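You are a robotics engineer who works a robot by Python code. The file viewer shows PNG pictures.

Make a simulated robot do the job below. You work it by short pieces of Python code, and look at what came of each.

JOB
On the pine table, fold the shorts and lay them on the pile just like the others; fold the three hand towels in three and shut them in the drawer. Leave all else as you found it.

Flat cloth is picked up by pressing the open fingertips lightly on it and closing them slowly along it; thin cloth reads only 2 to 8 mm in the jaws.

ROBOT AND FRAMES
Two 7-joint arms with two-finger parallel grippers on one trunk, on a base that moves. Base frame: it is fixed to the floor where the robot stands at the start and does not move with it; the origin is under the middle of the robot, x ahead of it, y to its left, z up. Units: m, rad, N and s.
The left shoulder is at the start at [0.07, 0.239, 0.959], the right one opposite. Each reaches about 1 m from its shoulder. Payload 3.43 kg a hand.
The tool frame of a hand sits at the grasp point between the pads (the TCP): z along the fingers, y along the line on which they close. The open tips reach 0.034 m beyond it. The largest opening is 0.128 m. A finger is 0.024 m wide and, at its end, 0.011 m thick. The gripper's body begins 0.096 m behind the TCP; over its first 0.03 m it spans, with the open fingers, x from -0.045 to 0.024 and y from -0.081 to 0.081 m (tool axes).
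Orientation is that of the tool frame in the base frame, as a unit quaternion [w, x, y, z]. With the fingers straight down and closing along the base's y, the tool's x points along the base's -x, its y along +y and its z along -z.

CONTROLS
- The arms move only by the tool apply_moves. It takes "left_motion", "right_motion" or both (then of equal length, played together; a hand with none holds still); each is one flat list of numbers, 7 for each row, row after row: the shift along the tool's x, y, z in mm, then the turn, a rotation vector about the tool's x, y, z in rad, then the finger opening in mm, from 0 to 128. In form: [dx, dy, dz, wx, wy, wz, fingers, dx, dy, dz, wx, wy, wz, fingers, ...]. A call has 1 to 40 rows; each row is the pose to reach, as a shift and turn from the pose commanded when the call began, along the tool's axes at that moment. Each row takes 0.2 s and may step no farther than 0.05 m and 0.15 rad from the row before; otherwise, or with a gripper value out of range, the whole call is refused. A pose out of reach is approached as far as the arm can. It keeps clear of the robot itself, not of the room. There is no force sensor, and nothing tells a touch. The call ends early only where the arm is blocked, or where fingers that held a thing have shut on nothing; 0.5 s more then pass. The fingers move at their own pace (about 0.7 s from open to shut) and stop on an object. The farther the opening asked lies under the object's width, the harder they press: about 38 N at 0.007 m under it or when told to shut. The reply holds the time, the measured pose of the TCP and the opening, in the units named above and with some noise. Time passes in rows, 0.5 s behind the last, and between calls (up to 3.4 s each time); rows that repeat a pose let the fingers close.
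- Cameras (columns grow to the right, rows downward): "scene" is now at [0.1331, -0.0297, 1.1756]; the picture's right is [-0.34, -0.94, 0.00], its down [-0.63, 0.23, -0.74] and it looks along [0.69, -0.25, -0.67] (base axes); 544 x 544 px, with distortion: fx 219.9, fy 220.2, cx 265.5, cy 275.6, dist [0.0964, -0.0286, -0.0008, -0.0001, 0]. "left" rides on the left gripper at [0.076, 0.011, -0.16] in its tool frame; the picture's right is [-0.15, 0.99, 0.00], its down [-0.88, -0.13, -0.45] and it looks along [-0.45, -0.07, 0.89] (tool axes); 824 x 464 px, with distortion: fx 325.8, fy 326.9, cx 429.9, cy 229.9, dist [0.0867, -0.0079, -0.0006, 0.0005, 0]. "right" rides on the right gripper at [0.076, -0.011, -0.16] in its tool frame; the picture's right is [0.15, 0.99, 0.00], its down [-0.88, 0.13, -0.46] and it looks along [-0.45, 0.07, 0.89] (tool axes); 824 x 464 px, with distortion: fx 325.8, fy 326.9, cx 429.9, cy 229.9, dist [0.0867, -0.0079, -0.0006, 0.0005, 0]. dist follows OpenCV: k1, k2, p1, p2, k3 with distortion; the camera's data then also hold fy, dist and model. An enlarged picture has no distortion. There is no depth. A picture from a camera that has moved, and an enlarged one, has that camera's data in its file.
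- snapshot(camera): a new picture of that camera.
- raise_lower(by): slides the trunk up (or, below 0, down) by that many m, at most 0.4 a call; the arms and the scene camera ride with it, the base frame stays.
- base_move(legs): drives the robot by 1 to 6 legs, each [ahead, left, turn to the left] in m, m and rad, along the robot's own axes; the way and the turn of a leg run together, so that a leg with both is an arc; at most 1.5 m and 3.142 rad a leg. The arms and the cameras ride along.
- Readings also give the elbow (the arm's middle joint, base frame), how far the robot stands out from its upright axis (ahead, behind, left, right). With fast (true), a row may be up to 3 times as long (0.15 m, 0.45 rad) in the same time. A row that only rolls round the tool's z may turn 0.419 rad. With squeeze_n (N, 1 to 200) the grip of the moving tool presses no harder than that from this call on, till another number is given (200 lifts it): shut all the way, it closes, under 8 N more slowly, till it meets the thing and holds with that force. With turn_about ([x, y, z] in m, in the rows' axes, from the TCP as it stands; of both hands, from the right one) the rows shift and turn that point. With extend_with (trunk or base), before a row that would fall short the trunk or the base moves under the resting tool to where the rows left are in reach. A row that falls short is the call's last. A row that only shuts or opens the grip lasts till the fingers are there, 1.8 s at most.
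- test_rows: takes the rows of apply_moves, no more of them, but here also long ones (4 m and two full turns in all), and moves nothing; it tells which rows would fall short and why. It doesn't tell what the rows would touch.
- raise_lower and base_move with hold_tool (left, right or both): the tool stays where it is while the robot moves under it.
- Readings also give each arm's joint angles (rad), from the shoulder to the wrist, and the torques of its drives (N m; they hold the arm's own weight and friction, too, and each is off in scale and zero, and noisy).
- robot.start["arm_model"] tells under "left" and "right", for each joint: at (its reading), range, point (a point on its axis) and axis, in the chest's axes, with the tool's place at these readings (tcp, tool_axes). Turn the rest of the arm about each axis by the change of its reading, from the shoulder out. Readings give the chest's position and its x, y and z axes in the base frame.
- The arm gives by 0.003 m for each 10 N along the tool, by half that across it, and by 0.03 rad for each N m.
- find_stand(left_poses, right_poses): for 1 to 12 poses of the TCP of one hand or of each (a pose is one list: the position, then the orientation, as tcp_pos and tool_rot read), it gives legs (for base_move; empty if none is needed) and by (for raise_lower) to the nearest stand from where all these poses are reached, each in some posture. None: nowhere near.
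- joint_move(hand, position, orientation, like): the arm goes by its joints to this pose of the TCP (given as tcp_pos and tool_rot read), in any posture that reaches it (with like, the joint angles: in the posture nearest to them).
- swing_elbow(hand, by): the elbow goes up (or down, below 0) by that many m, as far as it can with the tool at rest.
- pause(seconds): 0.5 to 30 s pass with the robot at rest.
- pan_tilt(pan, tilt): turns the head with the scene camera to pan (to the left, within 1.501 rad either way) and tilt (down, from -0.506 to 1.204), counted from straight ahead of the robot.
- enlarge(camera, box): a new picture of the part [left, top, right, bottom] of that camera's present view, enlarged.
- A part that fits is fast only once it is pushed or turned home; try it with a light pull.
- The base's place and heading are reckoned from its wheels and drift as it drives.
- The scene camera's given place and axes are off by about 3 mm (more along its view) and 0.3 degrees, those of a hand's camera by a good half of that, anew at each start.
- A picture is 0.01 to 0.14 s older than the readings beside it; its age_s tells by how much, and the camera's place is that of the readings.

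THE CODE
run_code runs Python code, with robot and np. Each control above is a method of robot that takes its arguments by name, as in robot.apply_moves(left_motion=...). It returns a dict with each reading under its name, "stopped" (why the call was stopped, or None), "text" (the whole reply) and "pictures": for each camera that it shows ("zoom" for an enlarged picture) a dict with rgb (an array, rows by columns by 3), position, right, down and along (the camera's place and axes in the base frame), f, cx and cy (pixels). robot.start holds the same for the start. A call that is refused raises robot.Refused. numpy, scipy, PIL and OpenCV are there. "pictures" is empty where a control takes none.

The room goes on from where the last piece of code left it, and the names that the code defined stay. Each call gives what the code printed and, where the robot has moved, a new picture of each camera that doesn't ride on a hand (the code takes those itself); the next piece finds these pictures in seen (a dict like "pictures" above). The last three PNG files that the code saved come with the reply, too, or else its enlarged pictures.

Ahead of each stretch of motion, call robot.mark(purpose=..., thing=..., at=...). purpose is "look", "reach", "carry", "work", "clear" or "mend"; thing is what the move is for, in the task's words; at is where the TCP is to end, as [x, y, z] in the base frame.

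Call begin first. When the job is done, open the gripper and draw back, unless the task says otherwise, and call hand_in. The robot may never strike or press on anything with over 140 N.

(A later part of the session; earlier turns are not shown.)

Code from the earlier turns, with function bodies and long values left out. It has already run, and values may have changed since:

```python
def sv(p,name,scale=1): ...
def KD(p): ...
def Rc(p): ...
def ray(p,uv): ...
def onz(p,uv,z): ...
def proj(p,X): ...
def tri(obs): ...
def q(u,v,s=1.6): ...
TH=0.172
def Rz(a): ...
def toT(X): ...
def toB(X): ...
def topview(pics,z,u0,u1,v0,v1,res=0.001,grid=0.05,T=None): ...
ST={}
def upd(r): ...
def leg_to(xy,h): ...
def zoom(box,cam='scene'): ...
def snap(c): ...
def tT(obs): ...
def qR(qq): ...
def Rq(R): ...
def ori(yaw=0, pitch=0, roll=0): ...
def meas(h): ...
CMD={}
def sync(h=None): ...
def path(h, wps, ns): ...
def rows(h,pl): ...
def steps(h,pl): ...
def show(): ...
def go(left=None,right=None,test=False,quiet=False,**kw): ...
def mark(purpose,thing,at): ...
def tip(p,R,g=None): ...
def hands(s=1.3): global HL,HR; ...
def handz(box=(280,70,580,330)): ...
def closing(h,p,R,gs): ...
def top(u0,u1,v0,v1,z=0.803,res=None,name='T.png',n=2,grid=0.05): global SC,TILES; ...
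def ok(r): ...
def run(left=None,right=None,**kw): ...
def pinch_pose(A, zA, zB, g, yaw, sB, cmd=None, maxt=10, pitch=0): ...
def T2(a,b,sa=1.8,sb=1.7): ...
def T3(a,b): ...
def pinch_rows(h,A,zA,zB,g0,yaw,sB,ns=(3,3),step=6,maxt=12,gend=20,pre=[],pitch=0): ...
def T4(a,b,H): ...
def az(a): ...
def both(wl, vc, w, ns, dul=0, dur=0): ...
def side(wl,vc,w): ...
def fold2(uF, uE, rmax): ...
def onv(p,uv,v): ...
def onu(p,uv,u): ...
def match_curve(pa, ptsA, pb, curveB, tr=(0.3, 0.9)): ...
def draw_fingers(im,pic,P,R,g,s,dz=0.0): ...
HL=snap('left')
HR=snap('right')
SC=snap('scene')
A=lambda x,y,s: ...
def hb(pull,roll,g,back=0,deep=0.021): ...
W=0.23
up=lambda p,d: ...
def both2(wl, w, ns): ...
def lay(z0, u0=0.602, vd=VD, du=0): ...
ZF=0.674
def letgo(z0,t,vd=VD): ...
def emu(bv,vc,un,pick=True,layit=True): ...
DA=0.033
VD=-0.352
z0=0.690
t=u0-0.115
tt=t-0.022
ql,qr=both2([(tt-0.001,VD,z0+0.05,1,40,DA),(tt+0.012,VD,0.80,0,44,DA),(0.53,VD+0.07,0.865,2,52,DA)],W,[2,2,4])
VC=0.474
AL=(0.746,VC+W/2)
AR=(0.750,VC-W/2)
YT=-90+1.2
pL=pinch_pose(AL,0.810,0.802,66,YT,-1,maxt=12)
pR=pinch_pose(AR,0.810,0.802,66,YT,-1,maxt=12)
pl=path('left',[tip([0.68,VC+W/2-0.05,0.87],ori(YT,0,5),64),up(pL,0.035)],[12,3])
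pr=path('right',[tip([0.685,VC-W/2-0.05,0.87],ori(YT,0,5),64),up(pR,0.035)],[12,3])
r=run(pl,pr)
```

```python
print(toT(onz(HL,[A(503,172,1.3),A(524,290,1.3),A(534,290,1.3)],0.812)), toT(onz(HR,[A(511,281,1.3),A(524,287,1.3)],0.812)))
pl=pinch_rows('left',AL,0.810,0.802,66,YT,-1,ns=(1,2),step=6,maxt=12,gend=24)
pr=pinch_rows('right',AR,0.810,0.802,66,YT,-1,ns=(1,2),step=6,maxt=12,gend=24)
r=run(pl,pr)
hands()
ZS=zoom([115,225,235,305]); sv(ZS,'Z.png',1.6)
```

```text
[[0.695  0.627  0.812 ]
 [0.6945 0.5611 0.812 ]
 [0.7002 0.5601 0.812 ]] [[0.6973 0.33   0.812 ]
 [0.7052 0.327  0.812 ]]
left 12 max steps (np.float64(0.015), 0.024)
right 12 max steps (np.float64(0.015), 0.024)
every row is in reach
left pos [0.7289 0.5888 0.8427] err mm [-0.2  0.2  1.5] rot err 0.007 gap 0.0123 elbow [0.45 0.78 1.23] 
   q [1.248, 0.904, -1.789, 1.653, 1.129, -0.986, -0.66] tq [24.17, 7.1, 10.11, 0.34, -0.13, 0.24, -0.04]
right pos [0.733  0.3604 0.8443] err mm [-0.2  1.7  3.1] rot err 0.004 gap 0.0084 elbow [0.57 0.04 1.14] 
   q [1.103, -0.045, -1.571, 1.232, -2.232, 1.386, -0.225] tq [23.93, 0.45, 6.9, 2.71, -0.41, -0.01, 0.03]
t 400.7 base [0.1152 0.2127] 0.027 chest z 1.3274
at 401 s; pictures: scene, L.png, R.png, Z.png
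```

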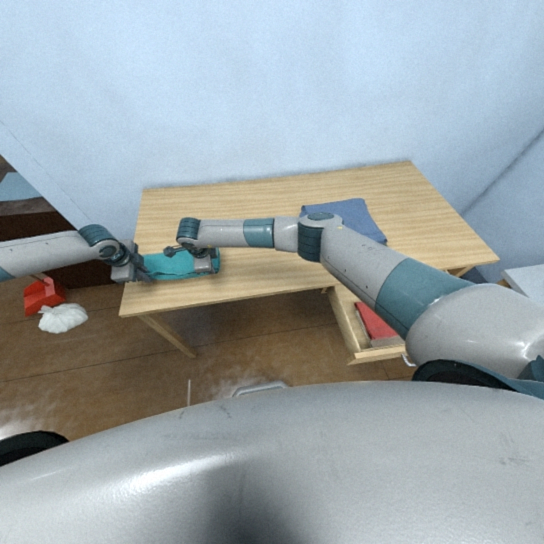

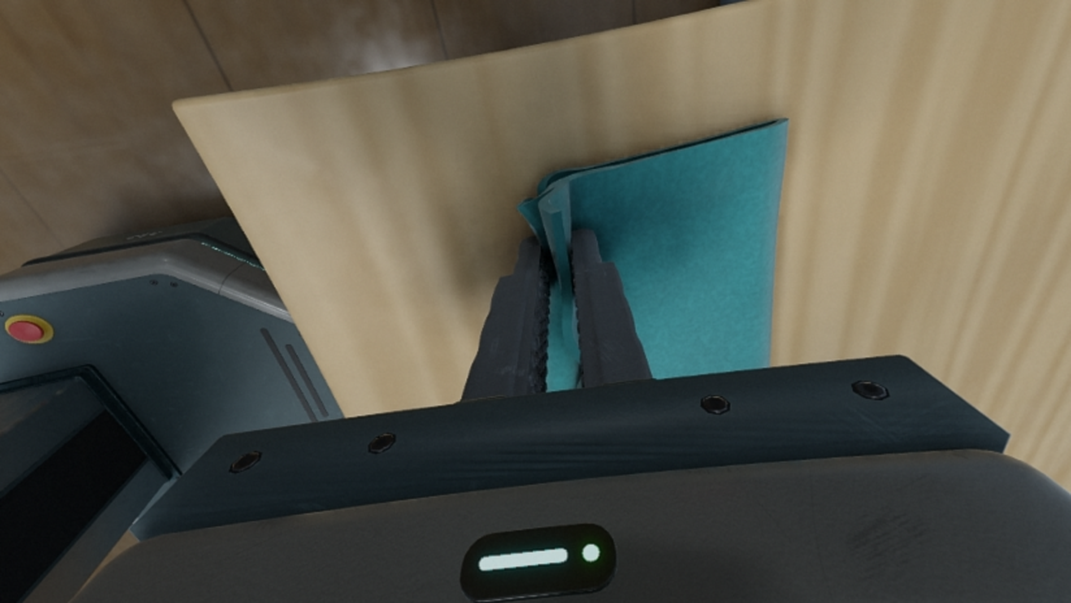

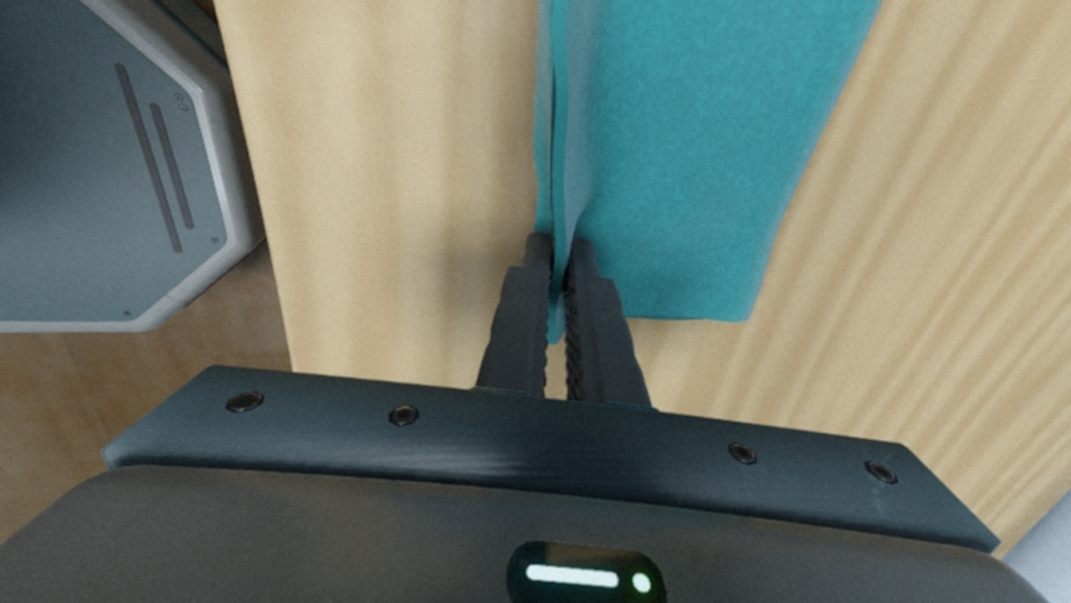

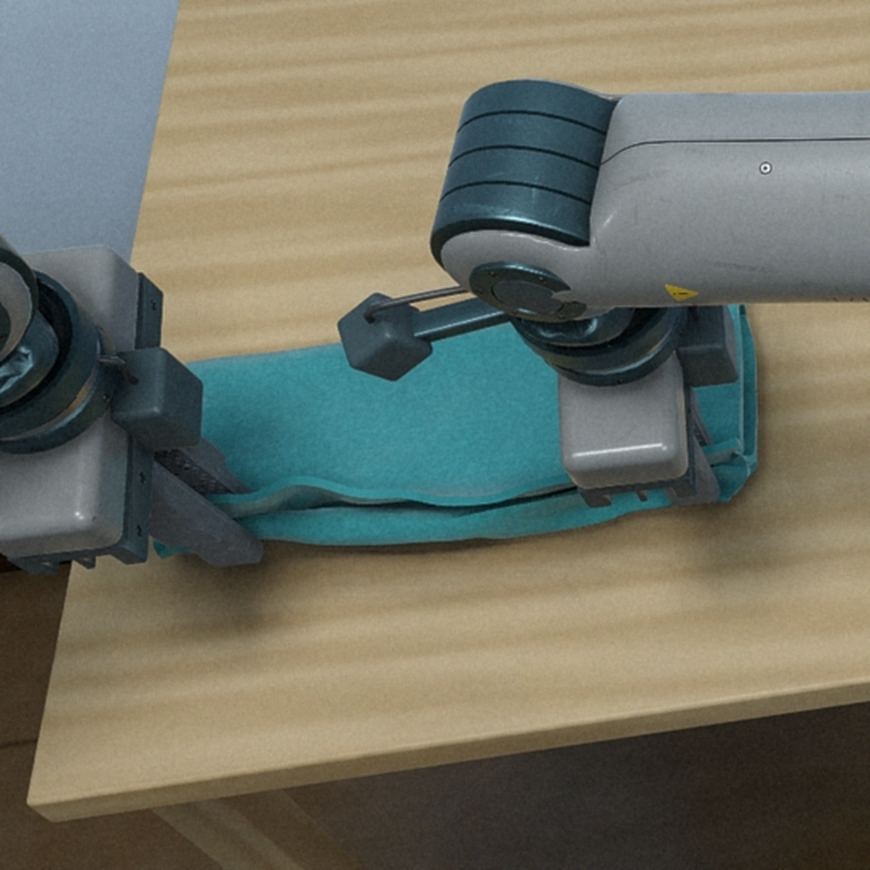

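```python
mark('carry','teal hand towel',[0.47,-0.35,0.765])
pl,pr=both2([(0.742,VC,0.865,10,0,0.02)],W,[3])
r=run(pl,pr)
hands()
ZS=zoom([115,205,235,305]); sv(ZS,'Z.png',1.6)
```

```text
left 3 max steps (np.float64(0.0192), 0.012)
right 3 max steps (np.float64(0.0192), 0.012)
every row is in reach
left pos [0.7343 0.5895 0.8982] err mm [ 0.5  0.7 -0.3] rot err 0.004 gap 0.0115 elbow [0.44 0.79 1.25] 
   q [1.332, 0.932, -1.754, 1.705, 1.223, -1.1, -0.702] tq [25.66, 4.68, 11.75, 0.0, 0.0, 0.2, 0.01]
right pos [0.7381 0.3602 0.8987] err mm [-0.3  1.3  0.2] rot err 0.005 gap 0.0078 elbow [0.59 0.04 1.16] 
   q [1.176, -0.037, -1.524, 1.285, -2.143, 1.477, -0.23] tq [27.1, 0.4, 9.28, 4.34, -0.14, 0.01, 0.0]
t 402.5 base [0.1152 0.2127] 0.027 chest z 1.3274
at 403 s; pictures: scene, L.png, R.png, Z.png
```

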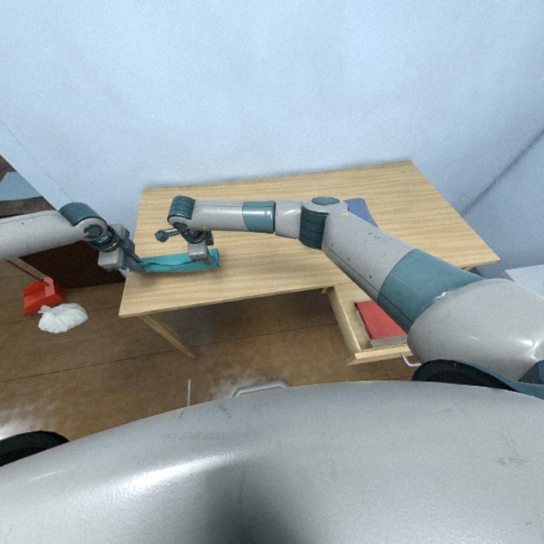

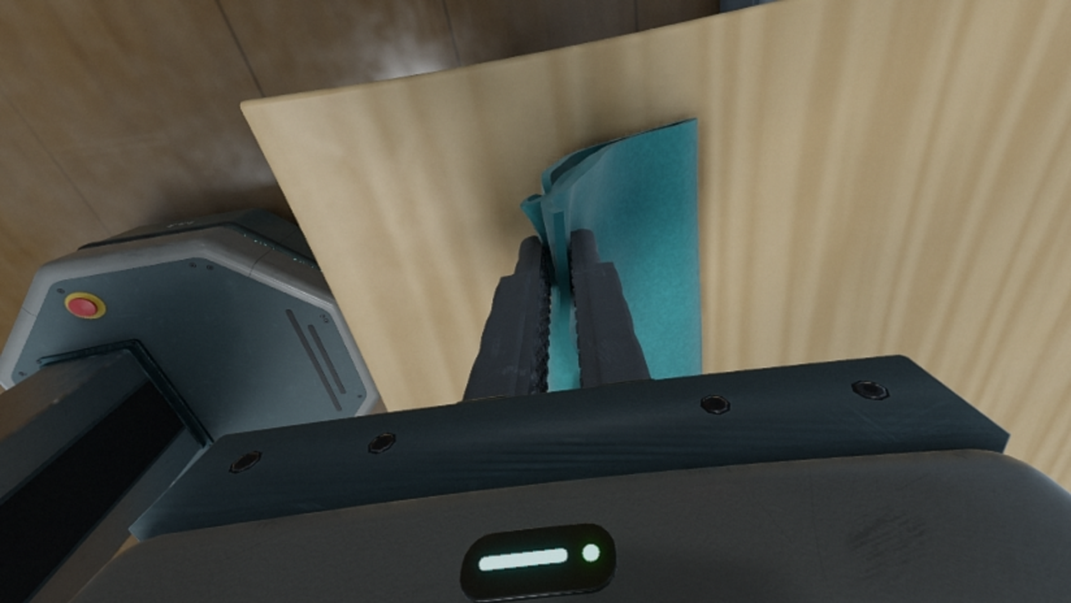

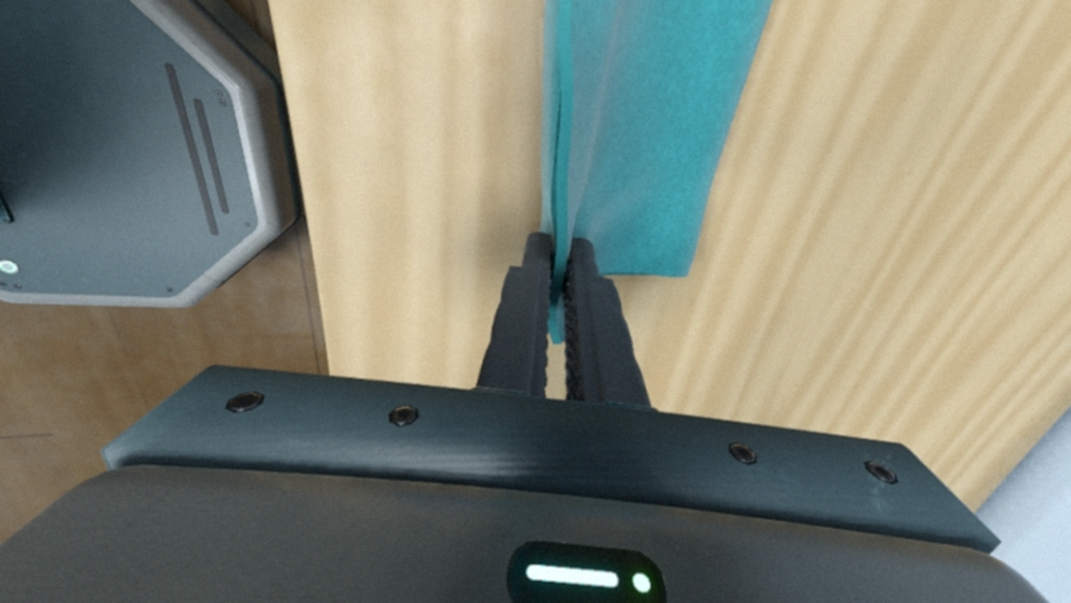

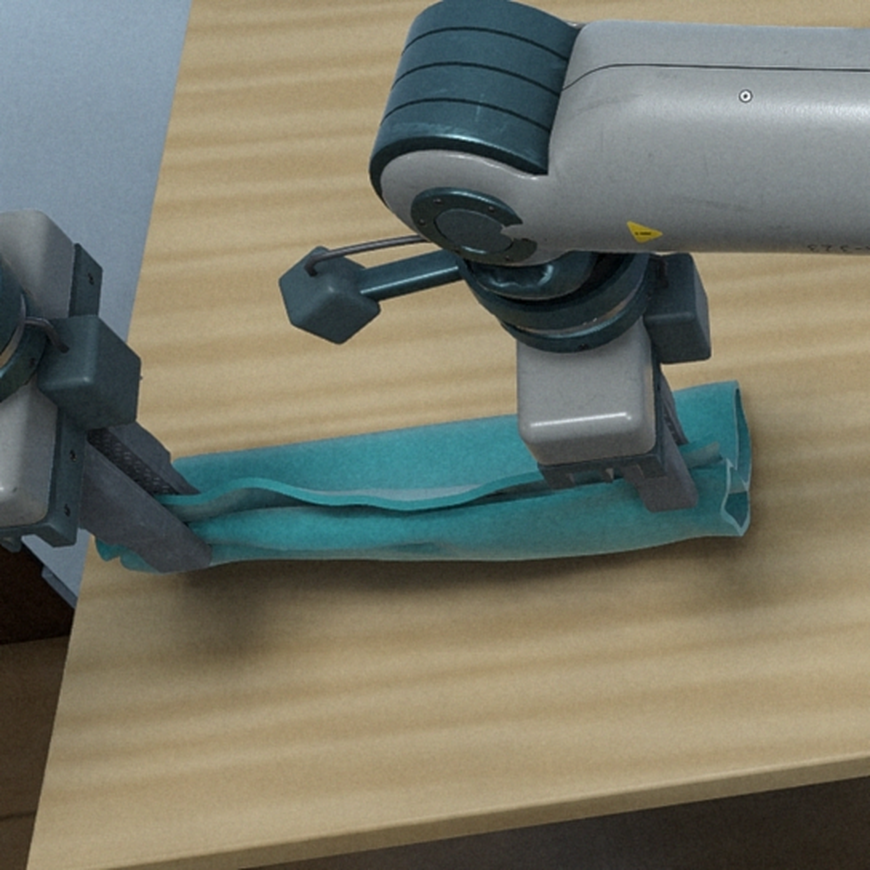

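```python
pl,pr=both2([(0.715,VC-0.01,0.945,6,0,0.02),(0.63,VC-0.08,0.955,4,0,0.025),(0.56,0.262,0.945,8,0,0.03)],W,[3,4,5])
r=run(pl,pr)
if r and not r['stopped'] and ST['left_finger_gap']>0.006 and ST['right_finger_gap']>0.006:
    leg=leg_to(toB([0.132,-0.40,0]),TH+0.027); print(leg)
    r=upd(robot.base_move(legs=[leg])); print(r['stopped']); sync(); 
    CMD['left']=CMD['left'][:2]+(0,);CMD['right']=CMD['right'][:2]+(0,); show()
hands()
top(0.33,0.72,-0.65,-0.08,z=0.712,name='T2.png')
```

```text
left 12 max steps (np.float64(0.0366), 0.023)
right 12 max steps (np.float64(0.0367), 0.023)
every row is in reach
left pos [0.5519 0.3765 0.9788] err mm [ 0.1 -0.3  0.1] rot err 0.004 gap 0.0112 elbow [0.52 0.71 1.26] 
   q [1.4, 0.675, -1.765, 2.365, 1.119, -1.482, 0.168] tq [25.53, 1.85, 10.01, 1.73, 0.01, 0.07, 0.04]
right pos [0.5586 0.1466 0.9796] err mm [-0.1 -0.4  0.9] rot err 0.002 gap 0.0078 elbow [ 0.56 -0.19  1.19] 
   q [1.192, 0.503, -1.515, 2.295, -2.046, 1.714, 0.171] tq [21.36, 4.83, 8.34, 4.13, -0.08, 0.15, 0.07]
t 405.6 base [0.1152 0.2127] 0.027 chest z 1.328
[0.0002446627571513636, -0.6129506500262105, 0.0]
None
left pos [ 0.5694 -0.2457  0.9788] err mm [0. 0. 0.] rot err 0.000 gap 0.0112 elbow [0.54 0.09 1.26] 
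   q [1.4, 0.677, -1.765, 2.365, 1.121, -1.48, 0.166] tq [24.44, 1.98, 10.52, 1.6, -0.01, 0.0, 0.0]
right pos [ 0.5765 -0.4757  0.9798] err mm [0. 0. 0.] rot err 0.000 gap 0.0078 elbow [ 0.58 -0.81  1.19] 
   q [1.194, 0.503, -1.515, 2.295, -2.044, 1.714, 0.171] tq [21.57, 4.48, 8.19, 3.69, -0.1, 0.17, 0.06]
t 409.4 base [ 0.1379 -0.4116] 0.03 chest z 1.3279
at 409 s; pictures: scene, L.png, R.png, T2.png
```

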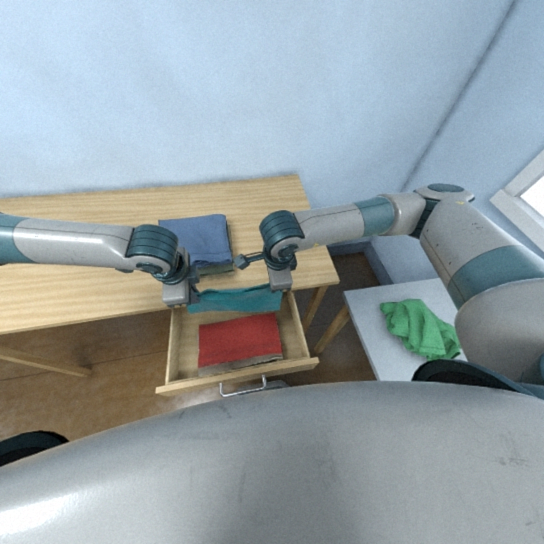

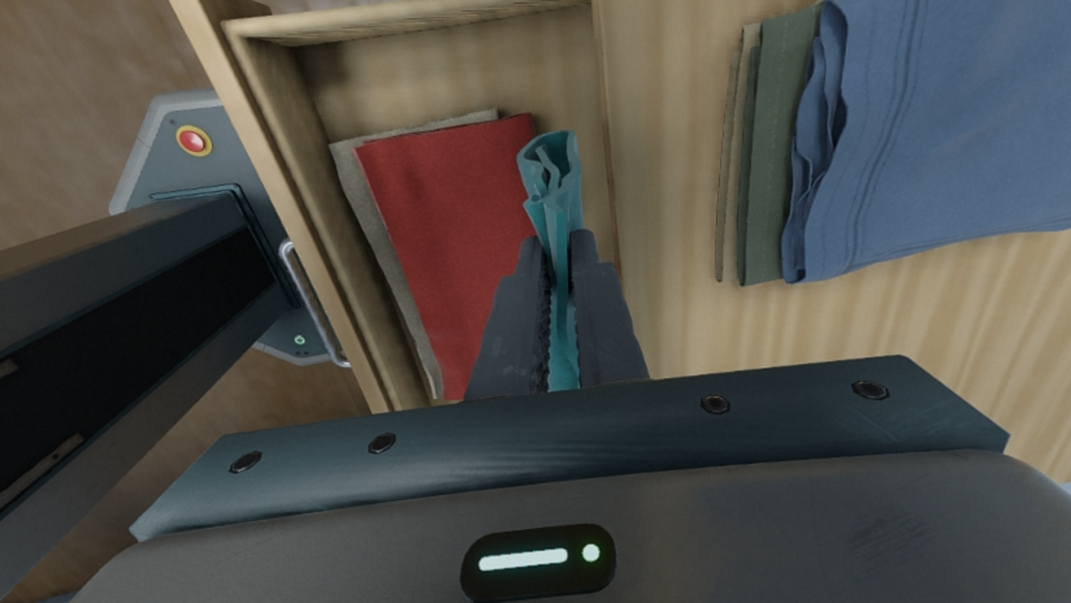

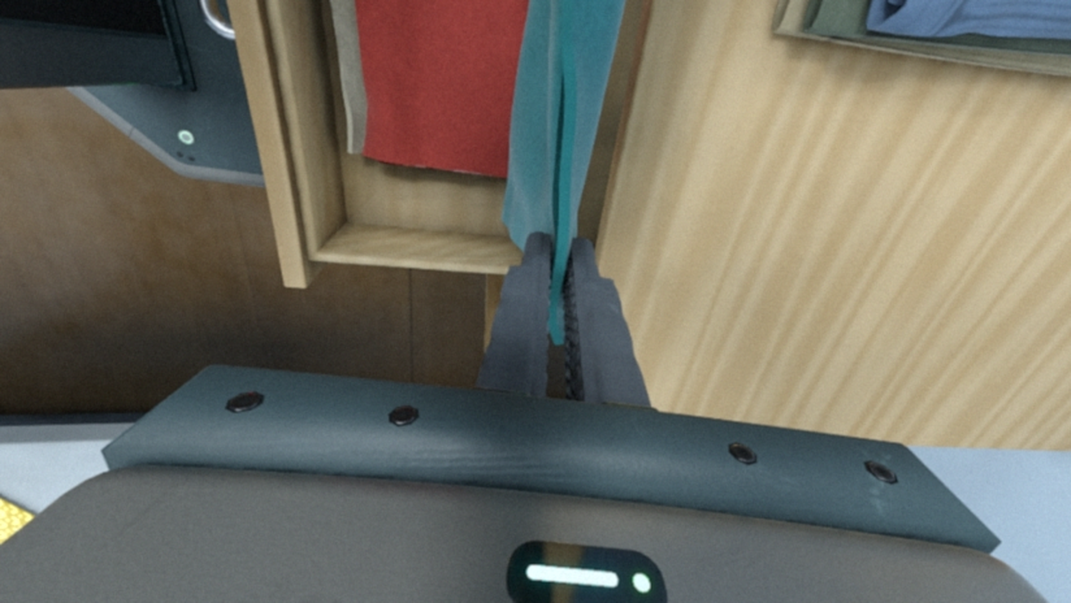

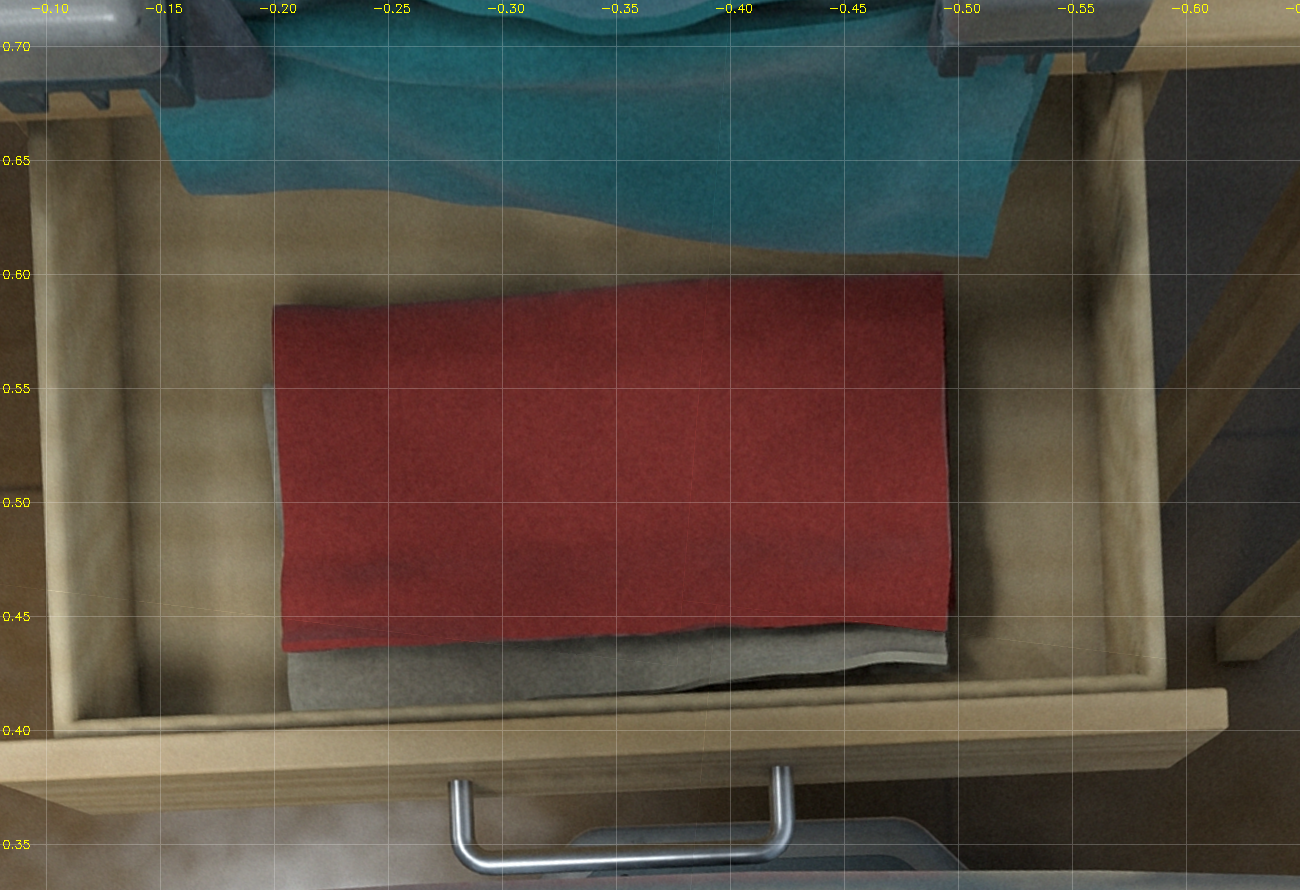

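```python
def sp(u,v,z): return proj(SC,toB([[u,v,z]]))[0]
print('red NL',tT([(HL,A(354,149,1.3)),(SC,sp(0.4345,-0.2035,0.712))]))
print('red FL',tT([(HL,A(530,113,1.3)),(SC,sp(0.586,-0.200,0.712))]))
print('red NR',tT([(HR,A(363,155,1.3)),(SC,sp(0.4435,-0.4945,0.712))]))
print('white NR',tT([(HR,A(348,153,1.3)),(SC,sp(0.431,-0.495,0.712))]))
print('teal L',tT([(HL,A(517,158,1.3)),(SC,sp(0.635,-0.163,0.712))]))
print('teal R',tT([(HR,A(503,220,1.3)),(SC,sp(0.608,-0.513,0.712))]))
print('front wall',toT(onz(HL,[A(293,48,1.3)],ZF)),toT(onz(HR,[A(346,222,1.3)],ZF)))
print('table edge',toT(onz(HL,[A(602,10,1.3),A(624,260,1.3)],0.8)),toT(onz(HR,[A(652,10,1.3),A(601,250,1.3)],0.8)))
ZL=zoom([360,80,480,200],'left'); sv(ZL,'Z.png',1.2)
ZS=zoom([165,250,315,390]); sv(ZS,'Z2.png',1.6)
```

```text
red NL (array([ 0.4314, -0.2065,  0.7253]), [0.0005, 0.0005])
red FL (array([ 0.5881, -0.1967,  0.7037]), [0.0017, 0.0017])
red NR (array([ 0.4396, -0.4914,  0.7274]), [0.0016, 0.0016])
white NR (array([ 0.4276, -0.4921,  0.7263]), [0.0015, 0.0015])
teal L (array([ 0.5645, -0.2098,  0.8648]), [0.0005, 0.0005])
teal R (array([ 0.5586, -0.4984,  0.8272]), [0.0006, 0.0006])
front wall [[ 0.3947 -0.1283  0.674 ]] [[ 0.4074 -0.5721  0.674 ]]
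table edge [[ 0.6364 -0.1359  0.8   ]
 [ 0.6454 -0.3146  0.8   ]] [[ 0.6412 -0.3521  0.8   ]
 [ 0.6466 -0.5211  0.8   ]]
at 409 s; pictures: Z.png, Z2.png
```

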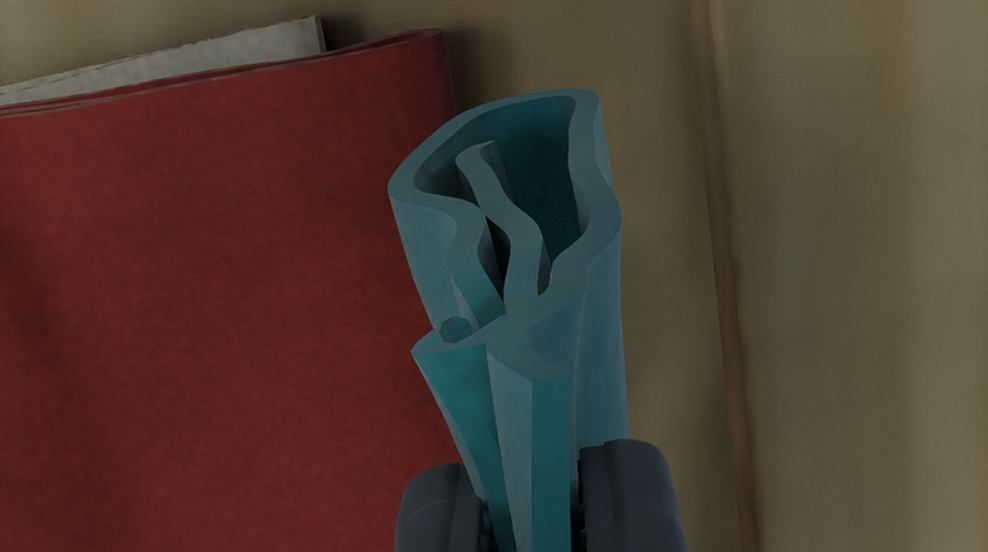

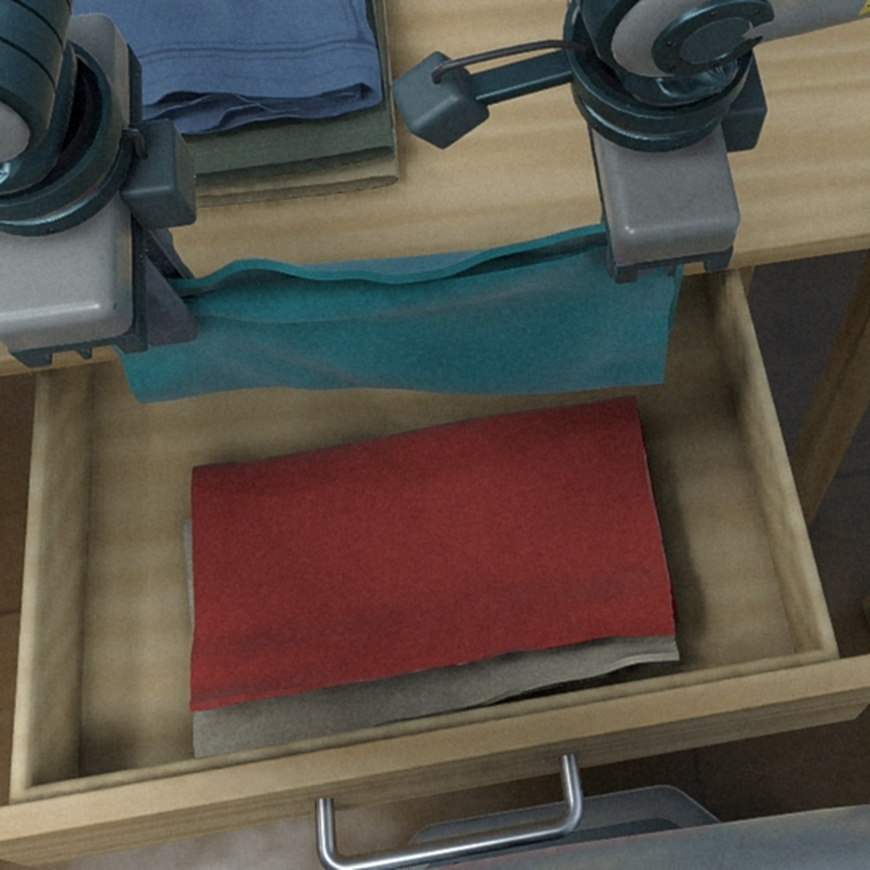

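```python
DA=0.04;VD=-0.349
z0=0.710;u0=0.596;t=u0-0.122
a=[(0.59,VD,0.895,15,0,DA),(u0,VD,z0+0.138,20,0,DA),(u0-0.030,VD,z0+0.108,22,0,DA),(u0-0.075,VD,z0+0.068,20,0,DA),(u0-0.108,VD,z0+0.035,17,0,DA),(t,VD,z0+0.021,13,0,DA)]
pl,pr=both2(a,W,[2,2,2,2,2,2])
mark('carry','teal hand towel',[t-0.008,VD,z0+0.054])
r=run(pl,pr)
hands()
ZS=zoom([165,250,315,390]); sv(ZS,'Z.png',1.6)
```

```text
left 12 max steps (np.float64(0.0297), 0.061)
right 12 max steps (np.float64(0.0297), 0.063)
every row is in reach
left pos [ 0.462  -0.2346  0.7639] err mm [ 0.2 -0.2 -0.2] rot err 0.003 gap 0.0109 elbow [0.47 0.08 1.1 ] 
   q [0.927, 0.651, -2.044, 2.25, 0.372, -1.408, 0.34] tq [18.22, 6.75, 5.72, 4.79, 0.05, -0.1, -0.09]
right pos [ 0.4709 -0.465   0.7646] err mm [-0.1 -0.7  0.5] rot err 0.005 gap 0.0078 elbow [ 0.5  -0.79  1.04] 
   q [0.799, 0.442, -1.861, 2.157, -2.717, 1.571, 0.283] tq [15.11, 5.46, 5.71, 7.34, -0.08, 0.13, 0.03]
t 413.1 base [ 0.1378 -0.4119] 0.03 chest z 1.3274
at 413 s; pictures: scene, L.png, R.png, Z.png
```

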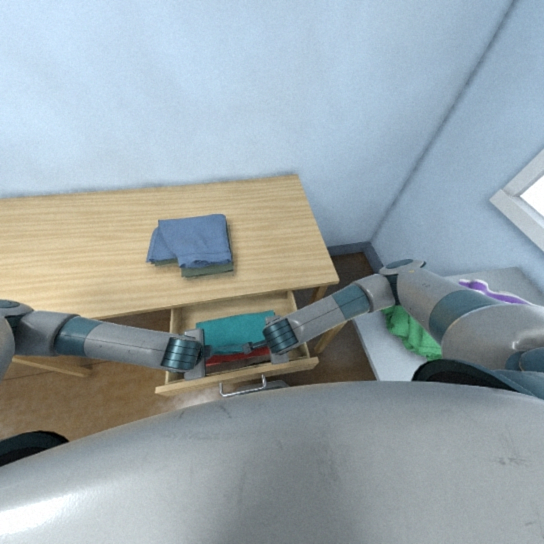

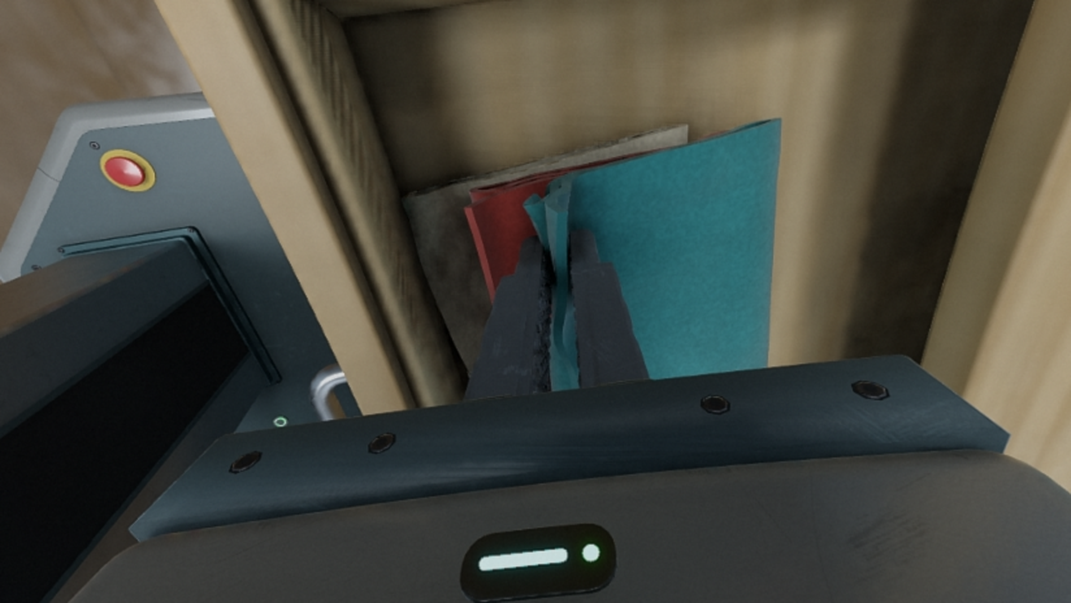

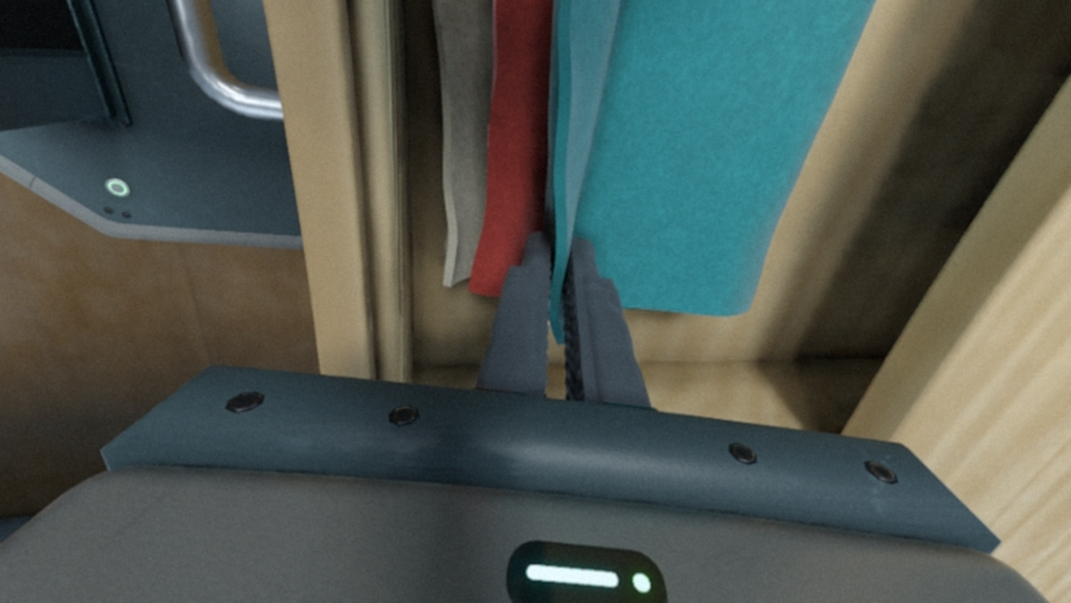

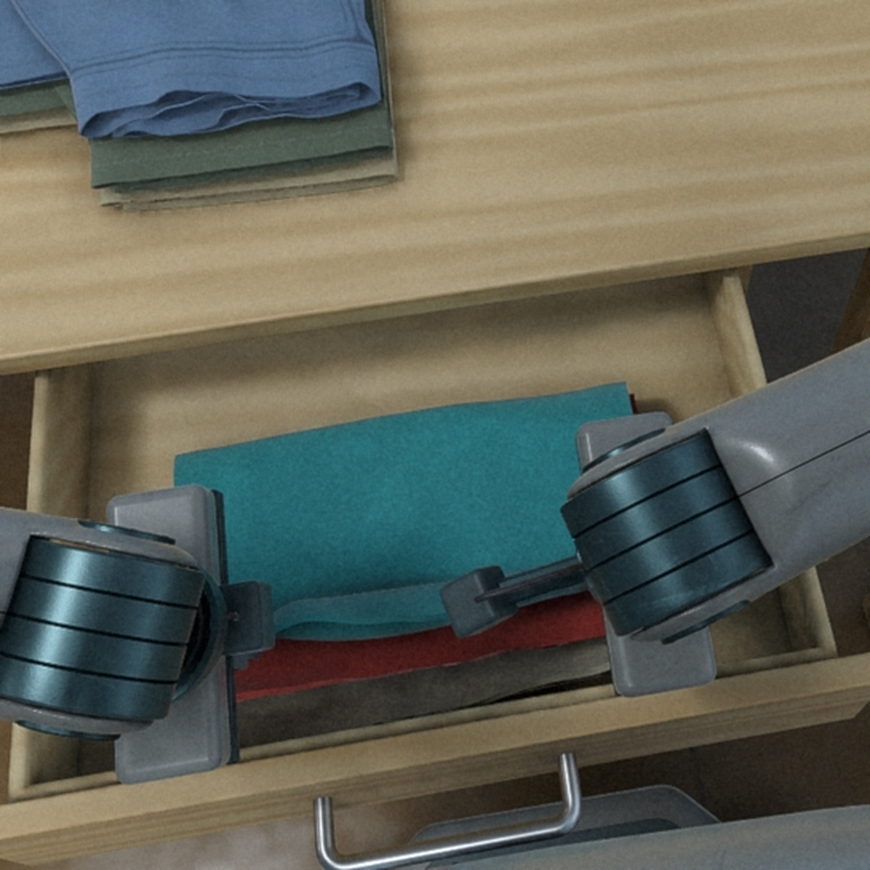

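```python
b=[(t-0.005,VD,z0+0.021,11,0,DA),(t-0.021,VD,z0+0.021,4,44,DA)]
ql,qr=both2(b,W,[1,3])
ql=[ql[0]]+[(p,R,g) for (p,R,_),g in zip(ql[1:],(22,33,44))]; qr=[qr[0]]+[(p,R,g) for (p,R,_),g in zip(qr[1:],(20,32,44))]
mark('clear','teal hand towel',[t-0.021,VD,z0+0.055])
r=run(ql,qr)
hands()
ZS=zoom([165,250,315,390]); sv(ZS,'Z.png',1.6)
```

```text
left 4 max steps (np.float64(0.004), 0.041)
right 4 max steps (np.float64(0.004), 0.041)
every row is in reach
left pos [ 0.4463 -0.2336  0.7648] err mm [ 0.3  0.6 -0.1] rot err 0.003 gap 0.0437 elbow [0.48 0.08 1.11] 
   q [0.96, 0.661, -2.021, 2.232, 0.572, -1.333, 0.272] tq [19.17, 5.85, 7.13, 4.66, 0.03, 0.18, 0.0]
right pos [ 0.4557 -0.4641  0.7649] err mm [ 0.5 -0.1 -0. ] rot err 0.002 gap 0.0445 elbow [ 0.5  -0.79  1.05] 
   q [0.812, 0.447, -1.812, 2.135, -2.525, 1.525, 0.229] tq [15.03, 4.08, 6.03, 6.87, -0.18, -0.2, 0.06]
t 415.5 base [ 0.1378 -0.4119] 0.03 chest z 1.3274
at 416 s; pictures: scene, L.png, R.png, Z.png
```

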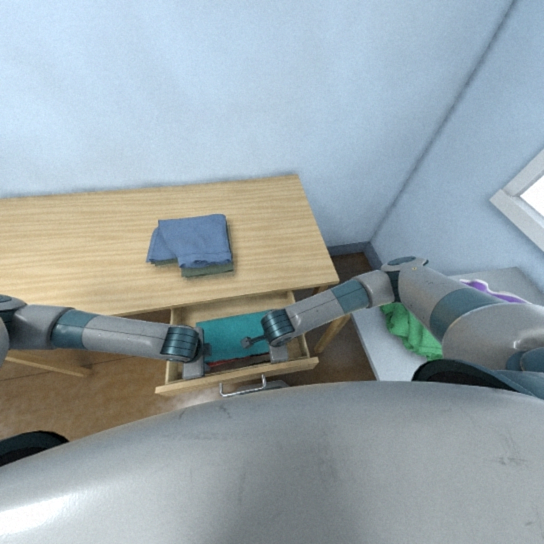

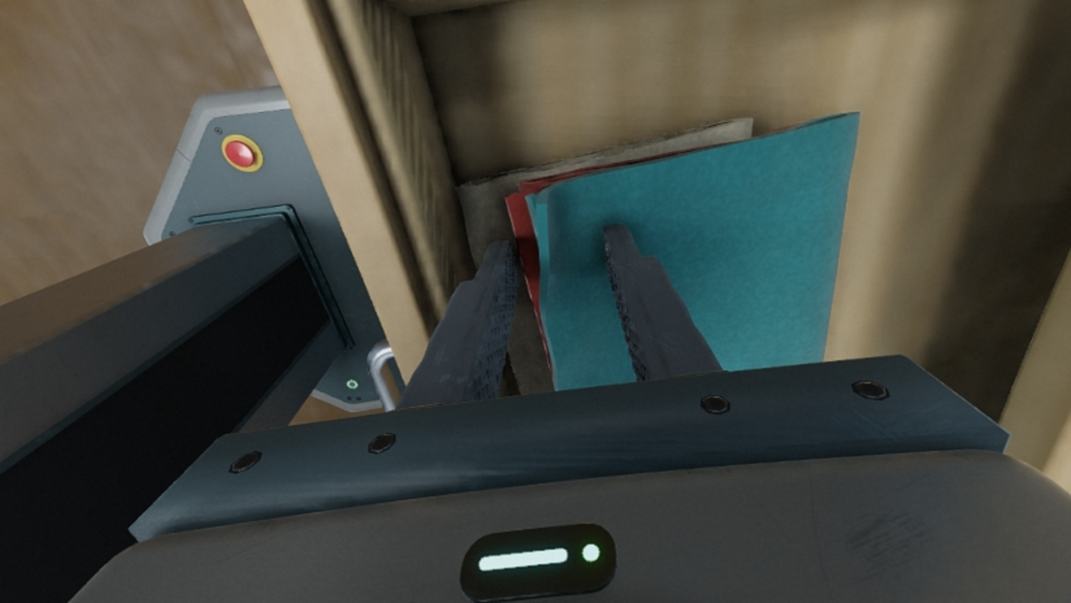

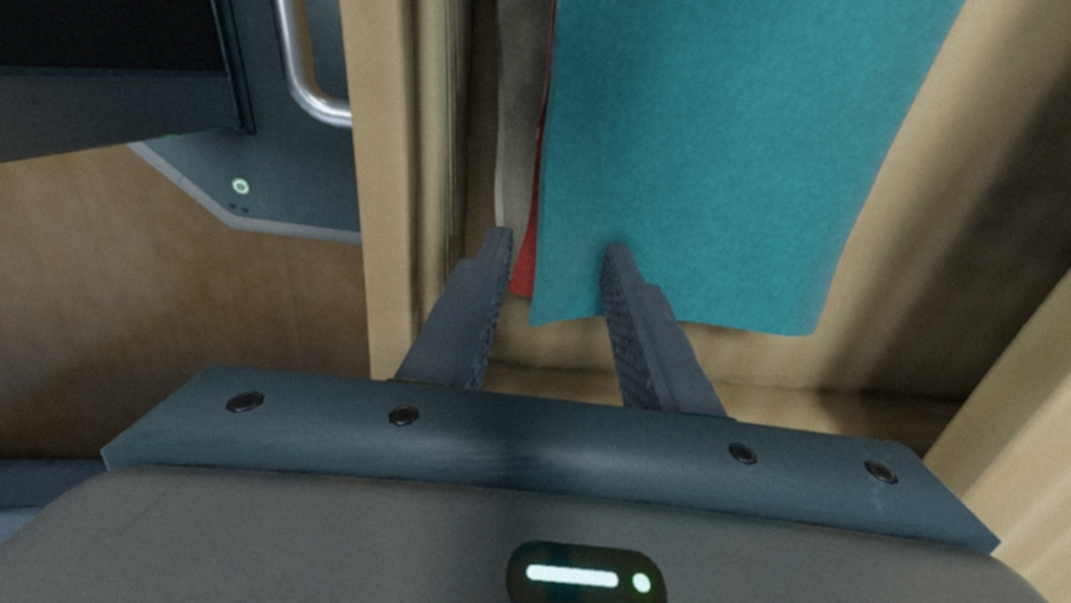

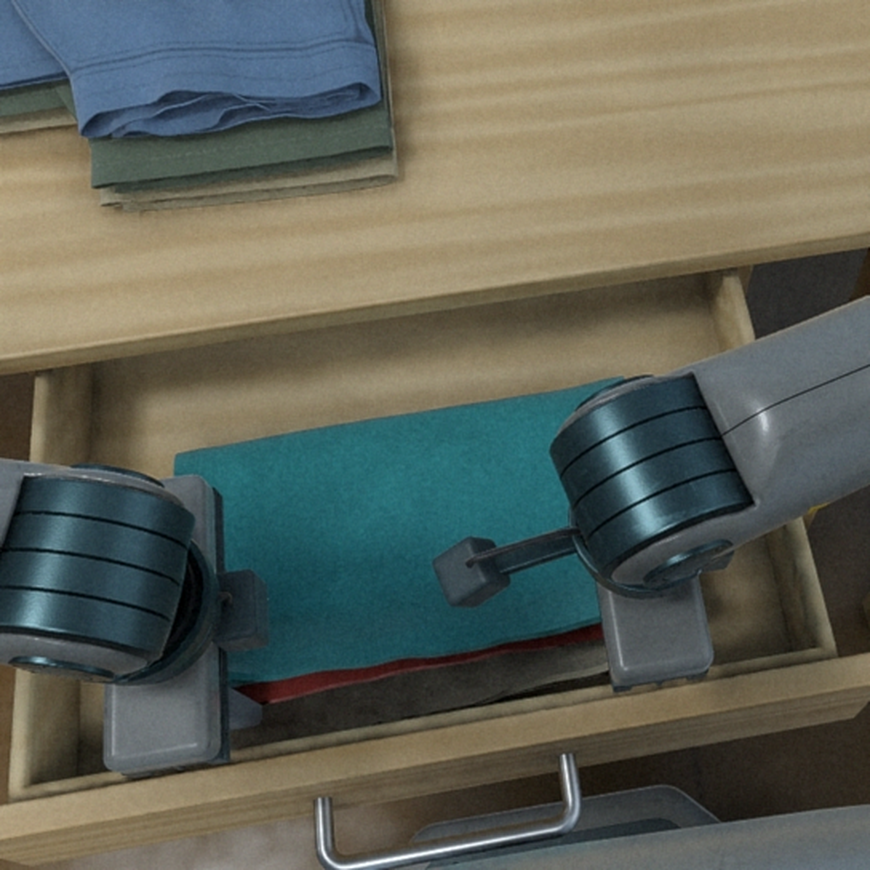

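```python
tt=t-0.021
ql,qr=both2([(tt-0.001,VD,z0+0.05,1,44,DA),(tt-0.003,VD,0.80,0,42,DA)],W,[2,2])
sv_=dict(CMD); CMD['left']=ql[-1];CMD['right']=qr[-1]
YD=-90+np.degrees(DA)
ql2=path('left',[tip([0.39,-0.26,0.81],ori(YD,0,0),34)],[6])
qr2=path('right',[tip([0.47,-0.56,0.86],ori(-90,0,0),42),tip([0.49,-0.68,0.89],ori(-90,0,0),42)],[3,3]); CMD.update(sv_)
mark('clear','teal hand towel',ql2[-1][0])
r=run(ql+ql2,qr+qr2)
hands()
top(0.30,0.72,-0.65,-0.08,z=0.735,name='T2.png')
```

```text
left 10 max steps (np.float64(0.0215), 0.026)
right 10 max steps (np.float64(0.0439), 0.026)
every row is in reach
left pos [ 0.3903 -0.2605  0.844 ] err mm [ 0.3 -0.5 -0. ] rot err 0.002 gap 0.0336 elbow [0.5  0.06 1.12] 
   q [1.0, 0.597, -1.988, 2.475, 0.702, -1.541, 0.436] tq [19.36, 4.45, 7.23, 4.67, 0.12, 0.14, -0.06]
right pos [ 0.4905 -0.6798  0.923 ] err mm [ 0.5  0.2 -1. ] rot err 0.001 gap 0.0414 elbow [ 0.42 -1.01  1.22] 
   q [1.082, 1.094, -1.648, 2.48, -2.117, 1.445, -0.11] tq [13.62, 10.25, 6.78, 5.18, 0.0, -0.11, 0.02]
t 419.3 base [ 0.1378 -0.4119] 0.03 chest z 1.3276
at 419 s; pictures: scene, L.png, R.png, T2.png
```

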